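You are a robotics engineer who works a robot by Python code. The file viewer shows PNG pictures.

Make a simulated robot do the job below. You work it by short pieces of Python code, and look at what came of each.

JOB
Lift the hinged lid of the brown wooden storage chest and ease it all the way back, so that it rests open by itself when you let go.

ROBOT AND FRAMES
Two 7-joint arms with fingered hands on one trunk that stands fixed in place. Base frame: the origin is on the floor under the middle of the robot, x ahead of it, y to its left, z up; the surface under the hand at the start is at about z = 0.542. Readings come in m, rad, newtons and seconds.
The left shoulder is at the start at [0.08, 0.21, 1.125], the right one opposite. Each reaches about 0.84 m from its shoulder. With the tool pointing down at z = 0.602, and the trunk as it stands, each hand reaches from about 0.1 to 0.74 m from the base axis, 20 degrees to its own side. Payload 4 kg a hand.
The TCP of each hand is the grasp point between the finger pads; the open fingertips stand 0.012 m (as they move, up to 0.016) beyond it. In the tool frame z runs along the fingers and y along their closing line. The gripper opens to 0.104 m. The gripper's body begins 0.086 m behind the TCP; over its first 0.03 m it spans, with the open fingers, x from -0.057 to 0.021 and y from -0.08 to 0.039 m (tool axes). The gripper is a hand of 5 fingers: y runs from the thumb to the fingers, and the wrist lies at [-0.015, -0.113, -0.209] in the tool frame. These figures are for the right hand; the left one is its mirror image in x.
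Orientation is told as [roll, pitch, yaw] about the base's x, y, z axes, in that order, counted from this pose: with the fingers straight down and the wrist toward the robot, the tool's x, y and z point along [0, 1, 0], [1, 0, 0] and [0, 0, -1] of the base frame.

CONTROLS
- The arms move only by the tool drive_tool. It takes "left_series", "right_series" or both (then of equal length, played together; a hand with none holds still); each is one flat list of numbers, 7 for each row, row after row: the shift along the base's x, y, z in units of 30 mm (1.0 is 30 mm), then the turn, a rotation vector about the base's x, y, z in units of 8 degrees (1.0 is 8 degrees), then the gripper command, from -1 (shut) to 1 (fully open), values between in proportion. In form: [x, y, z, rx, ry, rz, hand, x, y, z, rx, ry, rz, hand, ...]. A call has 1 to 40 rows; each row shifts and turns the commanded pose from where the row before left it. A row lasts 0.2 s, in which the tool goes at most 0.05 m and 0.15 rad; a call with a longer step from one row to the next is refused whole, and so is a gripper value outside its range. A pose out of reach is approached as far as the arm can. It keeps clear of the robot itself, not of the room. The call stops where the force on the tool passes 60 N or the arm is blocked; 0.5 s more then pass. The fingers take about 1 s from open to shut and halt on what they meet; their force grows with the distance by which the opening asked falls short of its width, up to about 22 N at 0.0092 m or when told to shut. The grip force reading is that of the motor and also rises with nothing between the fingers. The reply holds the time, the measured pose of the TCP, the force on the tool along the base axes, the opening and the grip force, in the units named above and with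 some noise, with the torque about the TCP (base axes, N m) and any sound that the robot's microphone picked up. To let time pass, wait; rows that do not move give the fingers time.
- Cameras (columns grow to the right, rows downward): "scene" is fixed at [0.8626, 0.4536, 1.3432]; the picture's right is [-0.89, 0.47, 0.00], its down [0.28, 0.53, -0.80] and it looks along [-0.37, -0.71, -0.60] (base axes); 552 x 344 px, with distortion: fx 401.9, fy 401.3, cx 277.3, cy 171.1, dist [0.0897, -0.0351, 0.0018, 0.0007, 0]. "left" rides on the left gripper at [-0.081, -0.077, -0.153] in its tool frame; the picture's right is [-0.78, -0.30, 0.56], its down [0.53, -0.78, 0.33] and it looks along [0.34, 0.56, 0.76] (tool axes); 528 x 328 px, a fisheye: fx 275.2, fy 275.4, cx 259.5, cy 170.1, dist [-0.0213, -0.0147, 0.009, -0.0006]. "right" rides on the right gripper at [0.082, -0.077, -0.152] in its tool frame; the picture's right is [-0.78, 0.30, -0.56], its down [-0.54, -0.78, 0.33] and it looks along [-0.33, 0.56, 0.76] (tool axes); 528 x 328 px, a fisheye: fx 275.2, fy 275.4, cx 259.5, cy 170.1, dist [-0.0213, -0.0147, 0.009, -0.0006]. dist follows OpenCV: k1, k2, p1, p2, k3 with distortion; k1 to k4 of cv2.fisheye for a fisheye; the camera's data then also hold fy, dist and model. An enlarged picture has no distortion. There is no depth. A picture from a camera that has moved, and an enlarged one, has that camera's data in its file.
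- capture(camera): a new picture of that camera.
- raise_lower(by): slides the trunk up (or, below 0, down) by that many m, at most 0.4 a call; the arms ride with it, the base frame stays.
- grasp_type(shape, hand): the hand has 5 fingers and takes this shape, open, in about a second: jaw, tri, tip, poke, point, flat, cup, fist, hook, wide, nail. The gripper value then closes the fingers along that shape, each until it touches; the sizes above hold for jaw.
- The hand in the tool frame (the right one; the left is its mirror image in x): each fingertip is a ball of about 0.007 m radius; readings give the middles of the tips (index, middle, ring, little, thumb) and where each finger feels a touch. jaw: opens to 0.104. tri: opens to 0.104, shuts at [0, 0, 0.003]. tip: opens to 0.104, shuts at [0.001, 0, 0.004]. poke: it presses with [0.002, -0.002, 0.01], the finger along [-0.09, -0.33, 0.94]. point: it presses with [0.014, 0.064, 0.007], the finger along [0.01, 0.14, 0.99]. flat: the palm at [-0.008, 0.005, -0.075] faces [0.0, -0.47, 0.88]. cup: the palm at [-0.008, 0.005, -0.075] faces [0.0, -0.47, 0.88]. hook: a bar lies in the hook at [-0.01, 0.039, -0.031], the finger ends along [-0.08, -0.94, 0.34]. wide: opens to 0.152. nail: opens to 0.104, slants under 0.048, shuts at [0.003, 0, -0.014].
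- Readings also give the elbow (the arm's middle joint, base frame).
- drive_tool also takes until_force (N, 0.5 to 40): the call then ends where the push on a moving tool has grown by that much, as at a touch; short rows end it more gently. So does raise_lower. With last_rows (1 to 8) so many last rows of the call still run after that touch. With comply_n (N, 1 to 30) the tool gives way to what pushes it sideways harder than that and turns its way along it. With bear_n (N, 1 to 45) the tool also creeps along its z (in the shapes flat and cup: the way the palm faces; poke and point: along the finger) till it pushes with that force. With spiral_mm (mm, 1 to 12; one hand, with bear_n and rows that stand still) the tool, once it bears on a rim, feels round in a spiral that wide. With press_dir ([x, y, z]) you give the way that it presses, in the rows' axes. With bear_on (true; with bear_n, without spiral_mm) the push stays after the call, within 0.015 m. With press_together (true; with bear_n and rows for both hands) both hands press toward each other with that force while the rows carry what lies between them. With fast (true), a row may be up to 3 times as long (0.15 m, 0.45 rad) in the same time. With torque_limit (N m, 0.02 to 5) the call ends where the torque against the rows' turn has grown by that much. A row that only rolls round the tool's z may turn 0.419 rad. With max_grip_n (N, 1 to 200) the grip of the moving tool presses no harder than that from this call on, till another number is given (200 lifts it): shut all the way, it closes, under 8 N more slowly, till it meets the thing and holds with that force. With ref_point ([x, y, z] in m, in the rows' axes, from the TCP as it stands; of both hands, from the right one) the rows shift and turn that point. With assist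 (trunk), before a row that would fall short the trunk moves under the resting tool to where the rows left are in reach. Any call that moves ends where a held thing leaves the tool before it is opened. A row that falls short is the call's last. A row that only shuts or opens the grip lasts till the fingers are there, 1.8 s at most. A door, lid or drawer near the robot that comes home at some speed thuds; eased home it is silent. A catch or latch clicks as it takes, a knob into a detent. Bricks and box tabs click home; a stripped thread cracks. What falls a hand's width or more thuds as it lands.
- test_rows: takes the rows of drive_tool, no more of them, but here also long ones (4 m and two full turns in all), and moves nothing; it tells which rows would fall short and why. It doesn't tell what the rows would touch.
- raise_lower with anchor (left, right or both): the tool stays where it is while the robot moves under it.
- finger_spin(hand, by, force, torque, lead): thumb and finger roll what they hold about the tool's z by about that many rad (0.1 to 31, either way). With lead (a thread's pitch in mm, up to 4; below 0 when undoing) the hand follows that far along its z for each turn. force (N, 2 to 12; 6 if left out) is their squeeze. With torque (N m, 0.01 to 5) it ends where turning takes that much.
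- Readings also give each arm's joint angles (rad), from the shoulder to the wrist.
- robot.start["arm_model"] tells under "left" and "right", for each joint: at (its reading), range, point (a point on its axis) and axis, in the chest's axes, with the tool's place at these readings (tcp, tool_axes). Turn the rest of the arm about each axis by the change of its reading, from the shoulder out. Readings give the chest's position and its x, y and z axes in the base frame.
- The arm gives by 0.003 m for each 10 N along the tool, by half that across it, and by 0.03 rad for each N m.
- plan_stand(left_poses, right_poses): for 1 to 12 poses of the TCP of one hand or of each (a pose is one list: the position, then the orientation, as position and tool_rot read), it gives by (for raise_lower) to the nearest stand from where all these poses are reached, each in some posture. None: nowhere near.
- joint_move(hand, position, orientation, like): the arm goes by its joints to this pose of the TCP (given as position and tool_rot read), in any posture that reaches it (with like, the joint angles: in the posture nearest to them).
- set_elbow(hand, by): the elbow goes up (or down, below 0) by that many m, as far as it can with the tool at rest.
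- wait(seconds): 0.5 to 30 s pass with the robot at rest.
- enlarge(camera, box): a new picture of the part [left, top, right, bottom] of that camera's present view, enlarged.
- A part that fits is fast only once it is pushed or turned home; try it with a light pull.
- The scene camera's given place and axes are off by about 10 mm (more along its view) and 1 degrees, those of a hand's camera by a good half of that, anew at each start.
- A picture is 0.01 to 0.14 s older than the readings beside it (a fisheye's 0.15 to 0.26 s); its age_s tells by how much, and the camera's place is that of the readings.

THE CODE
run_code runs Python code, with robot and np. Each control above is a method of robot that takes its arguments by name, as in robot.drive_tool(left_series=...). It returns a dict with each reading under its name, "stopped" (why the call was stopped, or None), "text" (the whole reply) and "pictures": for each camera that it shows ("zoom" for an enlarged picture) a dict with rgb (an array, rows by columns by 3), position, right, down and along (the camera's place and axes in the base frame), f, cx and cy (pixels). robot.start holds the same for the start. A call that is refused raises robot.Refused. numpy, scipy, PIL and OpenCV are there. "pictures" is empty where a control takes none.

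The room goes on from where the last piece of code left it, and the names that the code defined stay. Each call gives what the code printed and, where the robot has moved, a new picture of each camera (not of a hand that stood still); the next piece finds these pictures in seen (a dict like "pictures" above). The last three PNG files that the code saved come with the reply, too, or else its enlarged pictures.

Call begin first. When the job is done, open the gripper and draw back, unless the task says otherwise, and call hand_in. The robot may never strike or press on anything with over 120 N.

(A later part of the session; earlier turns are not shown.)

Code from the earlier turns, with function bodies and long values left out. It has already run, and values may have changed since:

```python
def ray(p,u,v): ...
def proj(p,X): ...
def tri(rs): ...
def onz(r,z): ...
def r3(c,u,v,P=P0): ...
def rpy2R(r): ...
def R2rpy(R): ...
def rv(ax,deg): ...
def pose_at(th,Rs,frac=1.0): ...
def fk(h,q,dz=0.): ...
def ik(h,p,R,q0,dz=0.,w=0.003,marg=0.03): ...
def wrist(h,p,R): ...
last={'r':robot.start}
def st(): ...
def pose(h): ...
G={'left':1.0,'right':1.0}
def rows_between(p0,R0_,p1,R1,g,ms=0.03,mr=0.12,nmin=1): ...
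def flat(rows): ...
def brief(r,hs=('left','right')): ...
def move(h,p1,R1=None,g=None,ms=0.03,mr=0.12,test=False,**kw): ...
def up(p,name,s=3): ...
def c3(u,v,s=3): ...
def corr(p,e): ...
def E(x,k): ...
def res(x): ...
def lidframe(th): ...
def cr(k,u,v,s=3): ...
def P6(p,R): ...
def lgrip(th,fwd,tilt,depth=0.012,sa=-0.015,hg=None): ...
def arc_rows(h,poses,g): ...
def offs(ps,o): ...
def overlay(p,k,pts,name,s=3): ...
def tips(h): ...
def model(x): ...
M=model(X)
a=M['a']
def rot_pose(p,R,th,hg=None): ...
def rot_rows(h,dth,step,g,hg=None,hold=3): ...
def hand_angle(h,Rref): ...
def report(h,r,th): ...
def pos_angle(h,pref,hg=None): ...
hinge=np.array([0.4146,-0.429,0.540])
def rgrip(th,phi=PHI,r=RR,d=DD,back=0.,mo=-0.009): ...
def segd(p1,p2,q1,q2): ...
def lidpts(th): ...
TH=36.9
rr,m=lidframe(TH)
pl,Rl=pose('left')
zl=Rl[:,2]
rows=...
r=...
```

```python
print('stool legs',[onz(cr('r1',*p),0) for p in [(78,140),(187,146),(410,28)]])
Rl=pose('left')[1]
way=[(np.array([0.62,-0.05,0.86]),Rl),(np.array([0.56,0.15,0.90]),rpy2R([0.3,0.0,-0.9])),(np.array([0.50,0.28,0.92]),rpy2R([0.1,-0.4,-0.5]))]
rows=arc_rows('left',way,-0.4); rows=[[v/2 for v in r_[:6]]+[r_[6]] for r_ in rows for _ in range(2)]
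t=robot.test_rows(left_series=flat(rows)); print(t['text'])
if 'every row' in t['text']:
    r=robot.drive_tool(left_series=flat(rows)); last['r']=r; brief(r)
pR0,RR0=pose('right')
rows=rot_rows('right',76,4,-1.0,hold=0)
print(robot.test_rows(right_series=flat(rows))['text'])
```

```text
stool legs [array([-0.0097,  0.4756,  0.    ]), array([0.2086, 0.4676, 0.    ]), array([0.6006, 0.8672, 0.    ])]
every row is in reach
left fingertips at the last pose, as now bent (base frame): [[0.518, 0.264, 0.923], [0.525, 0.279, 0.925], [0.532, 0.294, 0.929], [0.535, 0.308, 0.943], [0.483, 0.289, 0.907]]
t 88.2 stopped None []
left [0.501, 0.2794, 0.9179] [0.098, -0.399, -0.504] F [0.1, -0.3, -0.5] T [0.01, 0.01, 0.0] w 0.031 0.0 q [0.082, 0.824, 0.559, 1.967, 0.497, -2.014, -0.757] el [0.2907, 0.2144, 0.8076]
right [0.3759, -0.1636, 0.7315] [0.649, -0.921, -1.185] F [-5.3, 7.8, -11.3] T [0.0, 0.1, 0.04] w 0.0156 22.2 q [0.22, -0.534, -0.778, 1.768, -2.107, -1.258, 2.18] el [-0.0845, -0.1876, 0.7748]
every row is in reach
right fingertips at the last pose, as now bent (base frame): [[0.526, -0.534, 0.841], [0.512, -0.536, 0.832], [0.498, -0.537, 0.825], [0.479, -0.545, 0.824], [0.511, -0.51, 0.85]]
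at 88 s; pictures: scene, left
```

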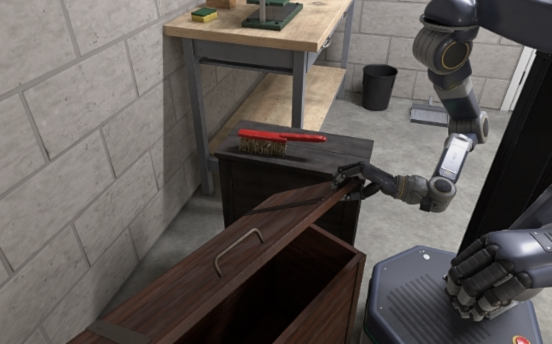

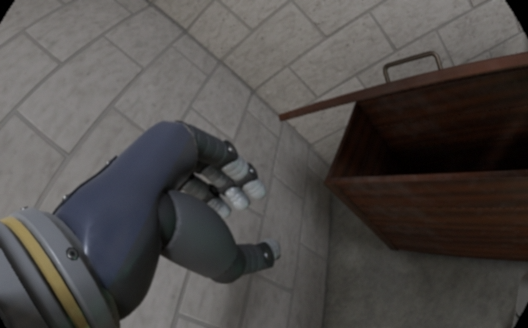

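```python
TH0=36.7
def lid_now(): 
    pa=pos_angle('right',pR0); return TH0+pa[0],pa[1],pa[2]
def step(d,per=1.0,**kw):
    th=lid_now()[0]; rr,m=lidframe(th); F=np.array(st().get('right_mean force',[0,0,0]))
    c=np.zeros(3)
    for u in (a,rr):
        f=F@u
        if abs(f)>2.5: c+=u*np.clip(f*0.0002,-0.002,0.002)
    rows=rot_rows('right',d,per,-1.0)
    rows[0]=list(np.array(rows[0][:3])+c/0.03)+rows[0][3:]
    r=robot.drive_tool(right_series=flat(rows),**kw); last['r']=r; brief(r,['right'])
    th,dr,da=lid_now(); print('   lid',round(th,1),'dr',round(dr,4),'da',round(da,4),'hand',round(TH0+hand_angle('right',RR0),1)); report('right',r,th)
    rr,m=lidframe(th); F=np.array(r.get('right_mean force',r['right_wrist_force']))
    return r,th,np.array([F@a,F@rr,F@m])
for d in [7,7,7,7]:
    r,th,F=step(d)
    if r['stopped'] or max(abs(F[0]),abs(F[1]))>9: break
z1=robot.enlarge(camera='right',box=[180,140,360,320])['pictures']['zoom']
```

```text
t 90.3 stopped None []
right [0.384, -0.1859, 0.7618] [0.655, -0.802, -1.184] F [-5.5, 7.2, -11.4] T [-0.04, 0.08, 0.07] w 0.0151 21.8 q [0.237, -0.576, -0.744, 1.979, -1.955, -1.11, 2.044] el [-0.0967, -0.1842, 0.7826]
   lid 43.5 dr 0.001 da -0.0005 hand 43.5
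th 43.5 F(a,r,m) [ -1.7  -1.4 -13.1] touch [[0.0057, 0.0079, 0.0028], [-0.0117, 0.0081, 0.0035], [-0.0267, 0.007, 0.0012], [-0.0435, 0.0074, -0.0118], [0.0, -0.0126, 0.0022]] tips [[0.0062, 0.0122, 0.0035], [-0.0113, 0.0132, 0.0024], [-0.0274, 0.0134, 0.0008], [-0.0434, 0.0127, -0.0116], [0.0003, -0.0166, 0.0022]]
t 92.4 stopped None []
right [0.394, -0.2137, 0.7896] [0.654, -0.683, -1.187] F [-5.5, 5.3, -9.0] T [-0.08, 0.11, 0.07] w 0.0155 21.7 q [0.332, -0.579, -0.745, 2.162, -1.726, -0.977, 1.829] el [-0.0926, -0.165, 0.7832]
   lid 50.6 dr 0.0009 da -0.0012 hand 50.3
th 50.6 F(a,r,m) [ -2.   -1.7 -11.4] touch [[0.0056, 0.0081, 0.0031], [-0.0107, 0.0081, 0.0024], [-0.0268, 0.0083, 0.0013], [-0.0429, 0.0069, -0.0114], [-0.0001, -0.0127, 0.0016]] tips [[0.0062, 0.0122, 0.0035], [-0.0113, 0.0132, 0.0024], [-0.0274, 0.0134, 0.0008], [-0.0434, 0.0127, -0.0116], [0.0003, -0.0166, 0.0022]]
t 94.5 stopped None []
right [0.406, -0.2438, 0.8137] [0.658, -0.56, -1.194] F [-3.7, 6.0, -7.8] T [-0.04, 0.05, 0.1] w 0.0157 22.0 q [0.48, -0.506, -0.771, 2.311, -1.365, -0.939, 1.508] el [-0.0647, -0.1455, 0.7685]
   lid 57.8 dr 0.0012 da -0.0009 hand 57.4
th 57.8 F(a,r,m) [-2.3 -2.6 -9.8] touch [[0.0063, 0.0085, 0.0033], [-0.0104, 0.0076, 0.0034], [-0.0274, 0.0081, 0.0017], [-0.0433, 0.0079, -0.0113], [0.0003, -0.0123, 0.0019]] tips [[0.0062, 0.0122, 0.0035], [-0.0118, 0.0146, 0.0028], [-0.0274, 0.0134, 0.0008], [-0.0434, 0.0127, -0.0116], [0.0006, -0.0166, 0.0019]]
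t 96.6 stopped None []
right [0.4199, -0.2773, 0.8345] [0.66, -0.439, -1.192] F [-3.4, 4.6, -6.5] T [-0.05, 0.07, 0.09] w 0.0159 22.2 q [0.614, -0.293, -0.757, 2.405, -0.922, -1.101, 1.201] el [-0.0108, -0.1647, 0.7406]
   lid 65.1 dr 0.0018 da -0.0 hand 64.3
th 65.1 F(a,r,m) [-2.9 -3.  -7.4] touch [[0.0062, 0.0092, 0.0027], [-0.0108, 0.0091, 0.0022], [-0.0267, 0.0076, 0.0004], [-0.043, 0.0077, -0.0117], [0.0001, -0.0107, 0.0012]] tips [[0.0069, 0.0141, 0.0029], [-0.0118, 0.0146, 0.0028], [-0.027, 0.0144, 0.0004], [-0.0434, 0.0127, -0.0116], [0.0006, -0.0166, 0.0019]]
at 97 s; pictures: scene, right, 160_zoom.png
```

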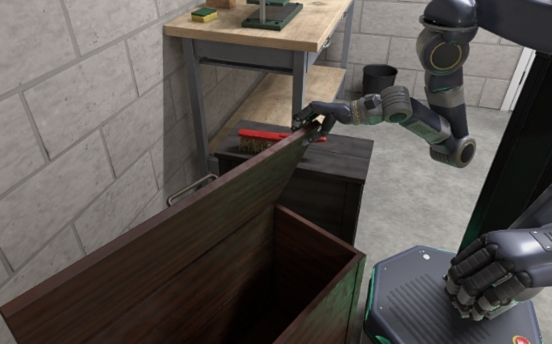

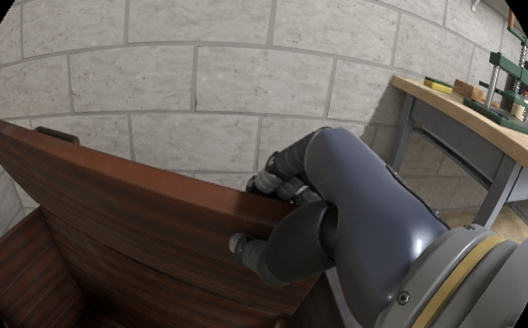

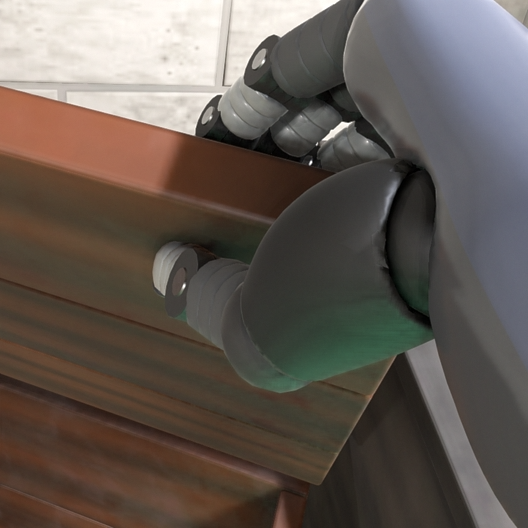

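```python
for d in [7,7,6,4]:
    r,th,F=step(d)
    if r['stopped'] or max(abs(F[0]),abs(F[1]))>9 or F[2]<-9: break
```

```text
t 98.7 stopped None []
right [0.4333, -0.3117, 0.8489] [0.656, -0.317, -1.189] F [-1.5, 4.9, -3.7] T [-0.08, 0.01, 0.16] w 0.0162 22.0 q [0.744, -0.002, -0.681, 2.419, -0.517, -1.365, 1.059] el [0.0604, -0.2055, 0.722]
   lid 72.1 dr 0.0014 da 0.0001 hand 71.3
th 72.1 F(a,r,m) [-0.1 -1.6 -5.8] touch [[0.0056, 0.0102, 0.0029], [-0.0101, 0.0093, 0.0033], [-0.0266, 0.0091, 0.0004], [-0.0422, 0.0073, -0.0116], [0.0011, -0.0097, 0.0012]] tips [[0.0069, 0.0141, 0.0029], [-0.0099, 0.0133, 0.003], [-0.027, 0.0144, 0.0004], [-0.0415, 0.0129, -0.0117], [0.0005, -0.0149, 0.0019]]
t 100.8 stopped None []
right [0.4463, -0.3485, 0.8587] [0.661, -0.195, -1.192] F [-1.8, 1.9, -4.2] T [-0.09, -0.02, 0.14] w 0.0162 21.4 q [0.824, 0.26, -0.545, 2.349, -0.182, -1.573, 1.04] el [0.1131, -0.2636, 0.7286]
   lid 79.2 dr 0.0009 da -0.0011 hand 78.3
th 79.2 F(a,r,m) [-0.7 -3.4 -3.9] touch [[0.0055, 0.0102, 0.0028], [-0.0101, 0.0098, 0.0036], [-0.0269, 0.0083, 0.0006], [-0.042, 0.0088, -0.013], [0.0003, -0.0105, 0.0023]] tips [[0.0052, 0.0152, 0.0037], [-0.0098, 0.0145, 0.0029], [-0.0274, 0.0137, 0.0016], [-0.043, 0.0149, -0.0129], [0.0005, -0.0149, 0.0019]]
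t 102.8 stopped None []
right [0.46, -0.3833, 0.8644] [0.663, -0.102, -1.196] F [-2.0, 1.5, -4.8] T [-0.04, -0.08, 0.18] w 0.0162 21.9 q [0.869, 0.417, -0.428, 2.234, 0.03, -1.651, 1.026] el [0.1453, -0.3008, 0.7417]
   lid 85.9 dr 0.0014 da -0.0009 hand 83.6
th 85.9 F(a,r,m) [-0.9 -3.9 -1.3] touch [[0.0065, 0.0112, 0.0035], [-0.0099, 0.0092, 0.0023], [-0.0265, 0.0109, 0.0004], [-0.0422, 0.0091, -0.0131], [0.0011, -0.0091, 0.002]] tips [[0.0052, 0.0152, 0.0037], [-0.011, 0.0143, 0.0027], [-0.0268, 0.0136, -0.0002], [-0.043, 0.0149, -0.0129], [0.0008, -0.0143, 0.0016]]
t 105.1 stopped None []
right [0.4679, -0.4022, 0.8649] [0.664, -0.026, -1.2] F [-1.6, 0.5, -1.6] T [-0.07, -0.04, 0.16] w 0.0152 21.9 q [0.913, 0.504, -0.398, 2.149, 0.141, -1.693, 1.042] el [0.1535, -0.316, 0.7541]
   lid 89.5 dr 0.0009 da -0.0003 hand 88.0
th 89.5 F(a,r,m) [-0.6 -1.3 -0.1] touch [[0.0059, 0.0111, 0.0034], [-0.0102, 0.0099, 0.0028], [-0.0269, 0.0101, 0.0001], [-0.0416, 0.0094, -0.0118], [0.0008, -0.0098, 0.0015]] tips [[0.0052, 0.0152, 0.0037], [-0.011, 0.0143, 0.0027], [-0.0276, 0.015, -0.0003], [-0.0411, 0.013, -0.0127], [0.0008, -0.0143, 0.0016]]
at 105 s; pictures: scene, right
```

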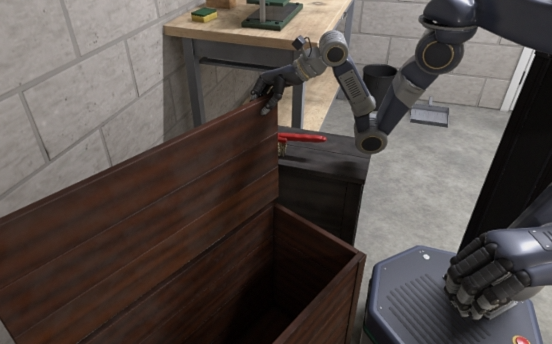

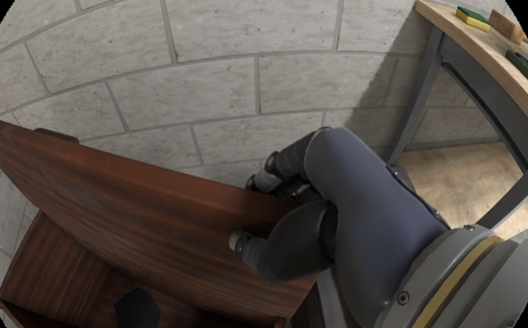

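```python
LOG=[]
for i in range(6):
    r,th,F=step(2.5,0.5,until_force=3); LOG.append((th,F))
    if r['stopped'] or max(abs(F[0]),abs(F[1]))>9 or F[2]<-1.5 or (len(LOG)>1 and F[2]<LOG[-2][1][2]-1.5): break
```

```text
t 106.8 stopped None []
right [0.4739, -0.4165, 0.8645] [0.666, 0.014, -1.198] F [0.4, -0.3, -1.3] T [-0.04, -0.04, 0.18] w 0.0161 21.8 q [0.922, 0.55, -0.36, 2.087, 0.202, -1.705, 1.035] el [0.1596, -0.326, 0.7591]
   lid 92.2 dr 0.0005 da 0.0001 hand 90.3
th 92.2 F(a,r,m) [-0.2 -1.   0.3] touch [[0.0057, 0.0109, 0.0038], [-0.0107, 0.0103, 0.0014], [-0.0262, 0.0095, 0.0003], [-0.0431, 0.0104, -0.0118], [-0.0005, -0.0101, 0.0016]] tips [[0.0052, 0.0152, 0.0037], [-0.011, 0.0143, 0.0027], [-0.0268, 0.0144, 0.0006], [-0.0432, 0.0142, -0.0123], [0.0008, -0.0143, 0.0016]]
t 108.6 stopped None []
right [0.4775, -0.4303, 0.8643] [0.669, 0.065, -1.198] F [1.9, -1.2, -2.1] T [-0.06, -0.07, 0.15] w 0.016 21.9 q [0.93, 0.593, -0.323, 2.019, 0.258, -1.719, 1.028] el [0.1671, -0.3308, 0.7639]
   lid 94.7 dr 0.0011 da -0.0015 hand 93.2
th 94.7 F(a,r,m) [ 1.7 -1.8  1.4] touch [[0.006, 0.0104, 0.0039], [-0.0091, 0.0094, 0.0026], [-0.0268, 0.0101, -0.0003], [-0.0418, 0.009, -0.0114], [-0.0003, -0.0096, 0.0025]] tips [[0.0052, 0.0152, 0.0037], [-0.01, 0.0155, 0.0032], [-0.0269, 0.015, -0.0005], [-0.0432, 0.0142, -0.0123], [0.0008, -0.0143, 0.0016]]
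t 110.4 stopped None []
right [0.4822, -0.4423, 0.8634] [0.662, 0.106, -1.197] F [1.7, -1.1, -0.8] T [-0.07, -0.06, 0.16] w 0.0161 22.2 q [0.934, 0.637, -0.295, 1.95, 0.302, -1.731, 1.018] el [0.1684, -0.3483, 0.7714]
   lid 97.0 dr 0.0014 da -0.0015 hand 95.5
th 97.0 F(a,r,m) [ 0.3 -0.4  1.9] touch [[0.006, 0.011, 0.0042], [-0.0093, 0.0102, 0.0032], [-0.0267, 0.0093, 0.0], [-0.0423, 0.0102, -0.0123], [-0.0001, -0.0086, 0.0021]] tips [[0.0052, 0.0152, 0.0037], [-0.01, 0.0155, 0.0032], [-0.0269, 0.015, -0.0005], [-0.0432, 0.0142, -0.0123], [0.0008, -0.0143, 0.0016]]
t 111.9 stopped stopped in row 5 (right hand): the force on the tool changed by as much as was asked; the commanded pose now lies on the row's line, as far along as the tool got []
right [0.4844, -0.4507, 0.8618] [0.668, 0.135, -1.19] F [0.0, 0.6, -0.4] T [-0.03, -0.06, 0.13] w 0.0158 22.1 q [0.937, 0.66, -0.274, 1.904, 0.333, -1.733, 1.009] el [0.1753, -0.3483, 0.7737]
   lid 98.5 dr 0.0009 da -0.0025 hand 97.2
th 98.5 F(a,r,m) [ 0.2 -0.5 -0.5] touch [[0.0058, 0.0109, 0.0043], [-0.0095, 0.0104, 0.0028], [-0.0265, 0.0101, -0.0001], [-0.0423, 0.0087, -0.0112], [-0.0005, -0.0105, 0.002]] tips [[0.0052, 0.0152, 0.0037], [-0.0114, 0.0152, 0.0033], [-0.0279, 0.0143, -0.0001], [-0.042, 0.0139, -0.0117], [0.0, -0.0145, 0.0021]]
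  ! stopped in row 5 (right hand): the force on the tool changed by as much as was asked; the commanded pose now lies on the row's line, as far along as the tool got
at 112 s; pictures: scene, right
```

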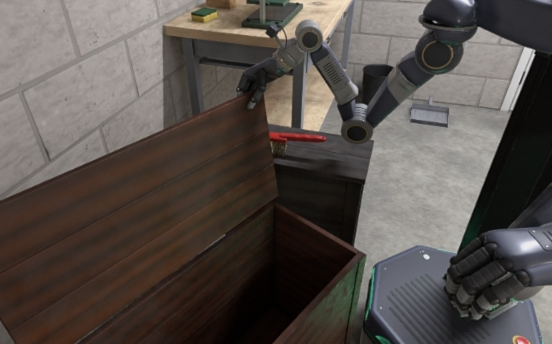

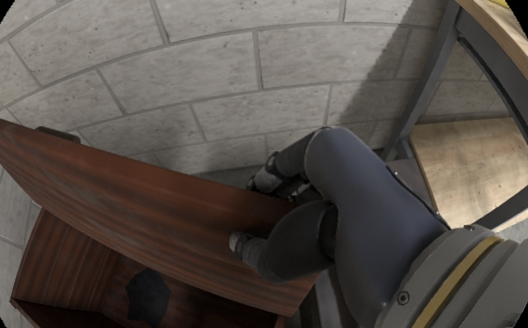

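```python
r=robot.wait(seconds=0.7); last['r']=r; report('right',r,lid_now()[0])
za=robot.enlarge(camera='scene',box=[0,70,300,260])['pictures']['zoom']
for i in range(2):
    r,th,F=step(0.4,0.2,until_force=5)
    if r['stopped'] or F[2]<-4: break
zb=robot.enlarge(camera='scene',box=[0,70,300,260])['pictures']['zoom']
```

```text
th 98.5 F(a,r,m) [-0.1  0.5 -0.1] touch [[0.0065, 0.0108, 0.0042], [-0.0114, 0.0102, 0.0025], [-0.0287, 0.01, 0.0], [-0.0422, 0.0108, -0.0123], [0.0008, -0.0094, 0.003]] tips [[0.0052, 0.0152, 0.0037], [-0.0114, 0.0152, 0.0033], [-0.0279, 0.0143, -0.0001], [-0.042, 0.0139, -0.0117], [0.0, -0.0145, 0.0021]]
t 113.8 stopped stopped in row 3 (right hand): the force on the tool changed by as much as was asked; the commanded pose now lies on the row's line, as far along as the tool got []
right [0.4845, -0.451, 0.8616] [0.665, 0.143, -1.191] F [-0.2, 0.1, 1.7] T [-0.07, -0.08, 0.15] w 0.0158 22.0 q [0.935, 0.665, -0.271, 1.897, 0.337, -1.738, 1.009] el [0.1776, -0.3506, 0.777]
   lid 98.6 dr 0.0007 da -0.0025 hand 97.7
th 98.6 F(a,r,m) [-0.2  1.7 -0.4] touch [[0.0062, 0.0102, 0.0038], [-0.0099, 0.0101, 0.0033], [-0.0276, 0.0085, -0.0005], [-0.0434, 0.0094, -0.0111], [0.0005, -0.0106, 0.0021]] tips [[0.0052, 0.0152, 0.0037], [-0.0114, 0.0152, 0.0033], [-0.0271, 0.0149, 0.0], [-0.0433, 0.0135, -0.0127], [-0.0006, -0.0154, 0.002]]
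  ! stopped in row 3 (right hand): the force on the tool changed by as much as was asked; the commanded pose now lies on the row's line, as far along as the tool got
at 114 s; pictures: scene, 173_zoom.png, 175_zoom.png
```

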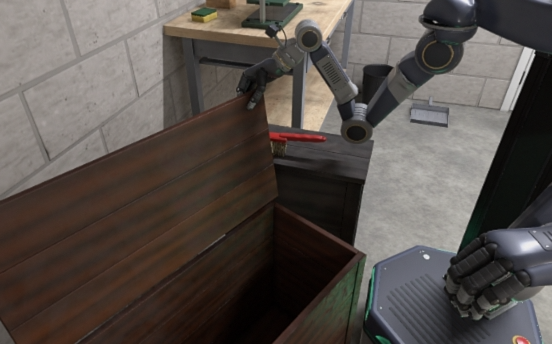

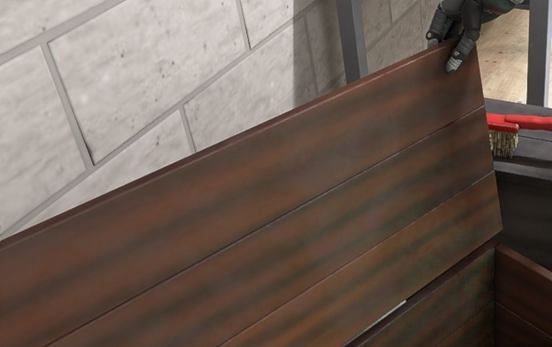

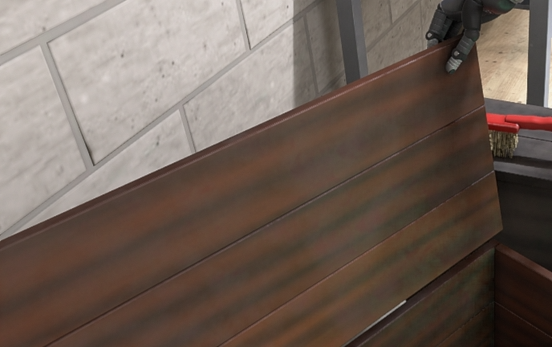

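```python
rr,m=lidframe(98.5)
r=robot.drive_tool(right_series=flat([list(0.0007*m/0.03)+[0,0,0,-1]]*3+[[0,0,0,0,0,0,-1]]*5)); last['r']=r; print(lid_now()); report('right',r,98.5)
Fm=np.array(r['right_mean force'])@m
if Fm<-3:
    r=robot.drive_tool(right_series=flat([list(-0.0005*m/0.03)+[0,0,0,-1]]*3+[[0,0,0,0,0,0,-1]]*4)); last['r']=r; print(lid_now()); report('right',r,98.5)
    r=robot.drive_tool(right_series=flat([[0,0,0,0,0,0,g] for g in [-0.85,-0.75,-0.65,-0.55,-0.5,-0.5,-0.5,-0.5]])); last['r']=r; G['right']=-0.5; brief(r,['right']); report('right',r,98.5)
    zc=robot.enlarge(camera='scene',box=[0,70,300,260])['pictures']['zoom']
```

```text
(np.float64(98.62558078365029), np.float64(0.0006755036067405129), np.float64(-0.0023601249668663195))
th 98.5 F(a,r,m) [-1.9  1.7 -4.7] touch [[0.0058, 0.0096, 0.0036], [-0.0095, 0.0099, 0.0028], [-0.0274, 0.0092, 0.0003], [-0.0432, 0.0091, -0.0126], [-0.0003, -0.0093, 0.0015]] tips [[0.0062, 0.0141, 0.0036], [-0.0114, 0.0152, 0.0033], [-0.0271, 0.0149, 0.0], [-0.0424, 0.0134, -0.0122], [-0.0006, -0.0154, 0.002]]
(np.float64(98.60049733799258), np.float64(0.0007562010478227577), np.float64(-0.0024172816806367907))
th 98.5 F(a,r,m) [-0.8  1.5 -4.1] touch [[0.0058, 0.0093, 0.0038], [-0.01, 0.0096, 0.0017], [-0.0265, 0.0092, 0.0002], [-0.0436, 0.0094, -0.0114], [-0.0001, -0.0102, 0.002]] tips [[0.0052, 0.0147, 0.0033], [-0.0114, 0.0152, 0.0033], [-0.0271, 0.0149, 0.0], [-0.0429, 0.0143, -0.0114], [-0.0006, -0.0154, 0.002]]
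t 120.0 stopped None []
right [0.4844, -0.4509, 0.8618] [0.663, 0.143, -1.184] F [-0.1, 0.4, -0.1] T [-0.01, 0.01, -0.03] w 0.0274 0.0 q [0.935, 0.667, -0.271, 1.897, 0.339, -1.742, 1.004] el [0.175, -0.35, 0.7739]
th 98.5 F(a,r,m) [-0.1 -0.   0.3] touch None tips [[0.0062, 0.0201, 0.0045], [-0.0111, 0.0202, 0.0031], [-0.0272, 0.021, 0.001], [-0.0415, 0.0232, -0.0115], [-0.0001, -0.0214, 0.0027]]
at 120 s; pictures: scene, right, 180_zoom.png
```

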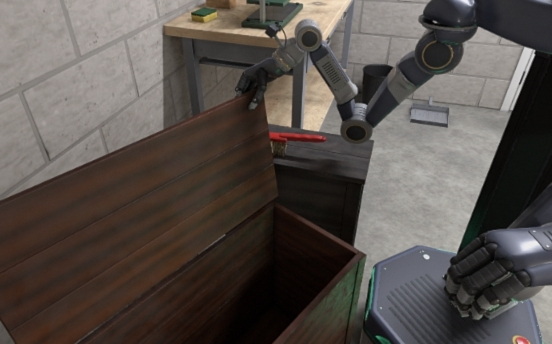

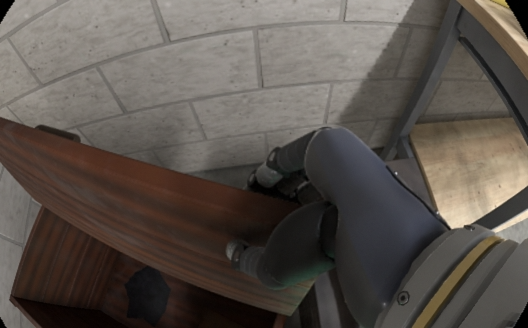

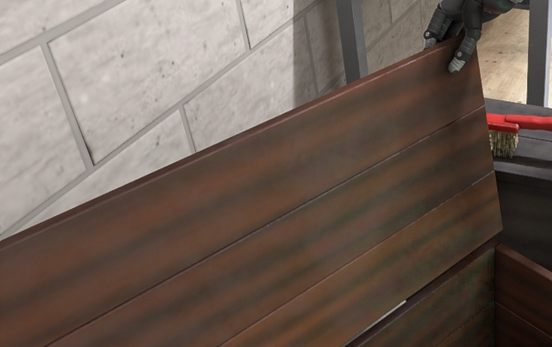

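```python
r=robot.drive_tool(right_series=flat([[0,0,0,0,0,0,g] for g in [0,0.5,1,1,1]])); last['r']=r; G['right']=1.0
p,R=pose('right'); tgt=p+0.04*rr-0.03*R[:,2]
t=move('right',tgt,test=True)
r=move('right',tgt,ms=0.005,until_force=4)
if not r['stopped']:
    r=robot.raise_lower(by=0.15); last['r']=r
    r=robot.drive_tool(left_series=[0,0,0,0,0,0,1]*3); last['r']=r; G['left']=1.0
    r=robot.wait(seconds=4); last['r']=r; brief(r)
zd=robot.enlarge(camera='scene',box=[0,70,300,260])['pictures']['zoom']
sc=robot.capture(camera='scene')['pictures']['scene']
overlay(sc,'s',lidpts(98.5)[:10]+[hinge,M['NFb']],'a.png',2)
```

```text
every row is in reach
right fingertips at the last pose, as now bent (base frame): [[0.5, -0.517, 0.918], [0.488, -0.521, 0.906], [0.472, -0.526, 0.899], [0.45, -0.534, 0.905], [0.451, -0.411, 0.932]]
t 125.7 stopped None []
right [0.4733, -0.468, 0.9233] [0.664, 0.145, -1.196] F [0.4, -0.6, 0.8] T [-0.03, 0.03, 0.0] w 0.1017 0.1 q [0.942, 0.869, -0.199, 1.862, 0.407, -1.913, 1.016] el [0.2042, -0.3856, 0.8163]
t 138.2 stopped None []
left [0.5014, 0.279, 1.0686] [0.098, -0.397, -0.504] F [-0.1, 0.5, 0.1] T [0.0, 0.0, 0.04] w 0.0981 0.1 q [0.103, 0.826, 0.541, 1.967, 0.511, -2.018, -0.745] el [0.2883, 0.222, 0.9577]
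right [0.4721, -0.4657, 1.0738] [0.664, 0.145, -1.196] F [0.6, -0.8, -0.4] T [-0.02, 0.02, -0.03] w 0.1017 0.0 q [0.953, 0.876, -0.209, 1.862, 0.417, -1.915, 1.023] el [0.2039, -0.3878, 0.9684]
at 138 s; pictures: scene, right, left, a.png
```

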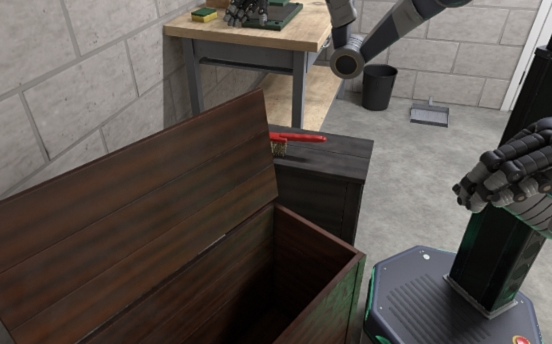

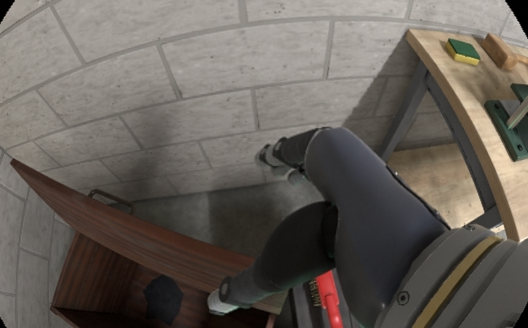

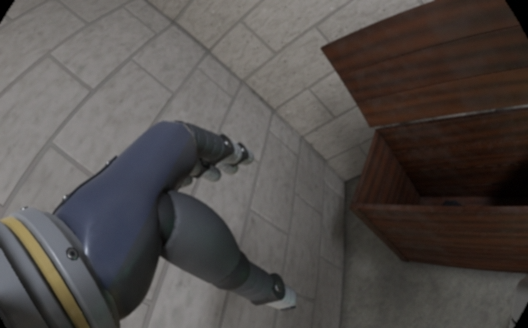

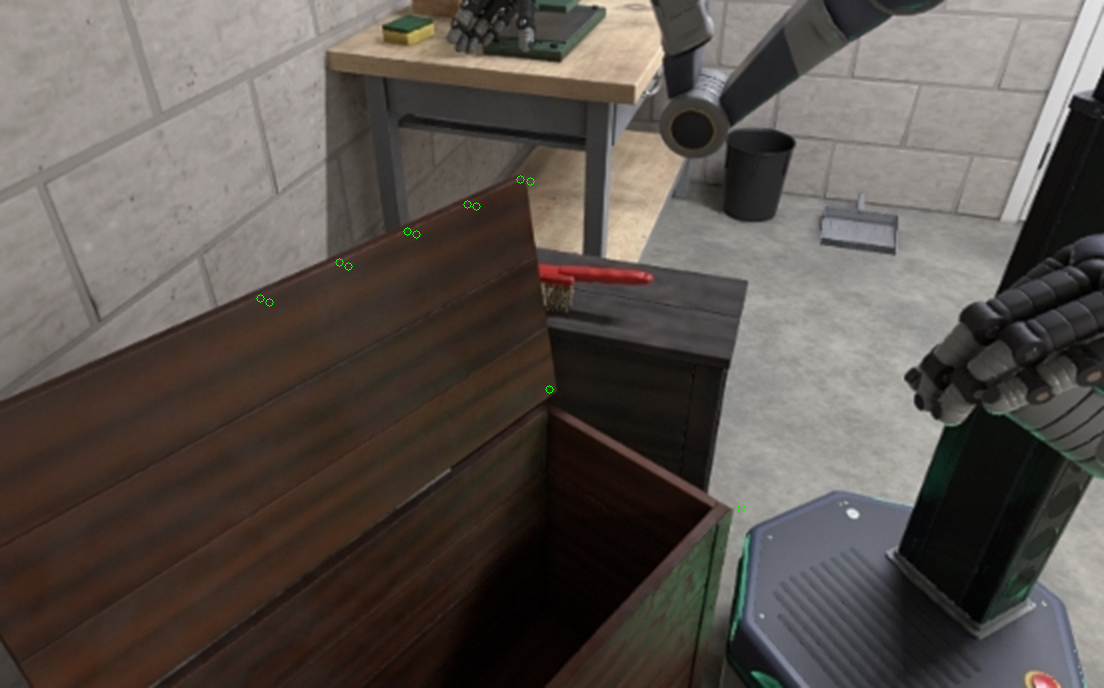

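Request:
hand_in()

```text
Handed in.
```

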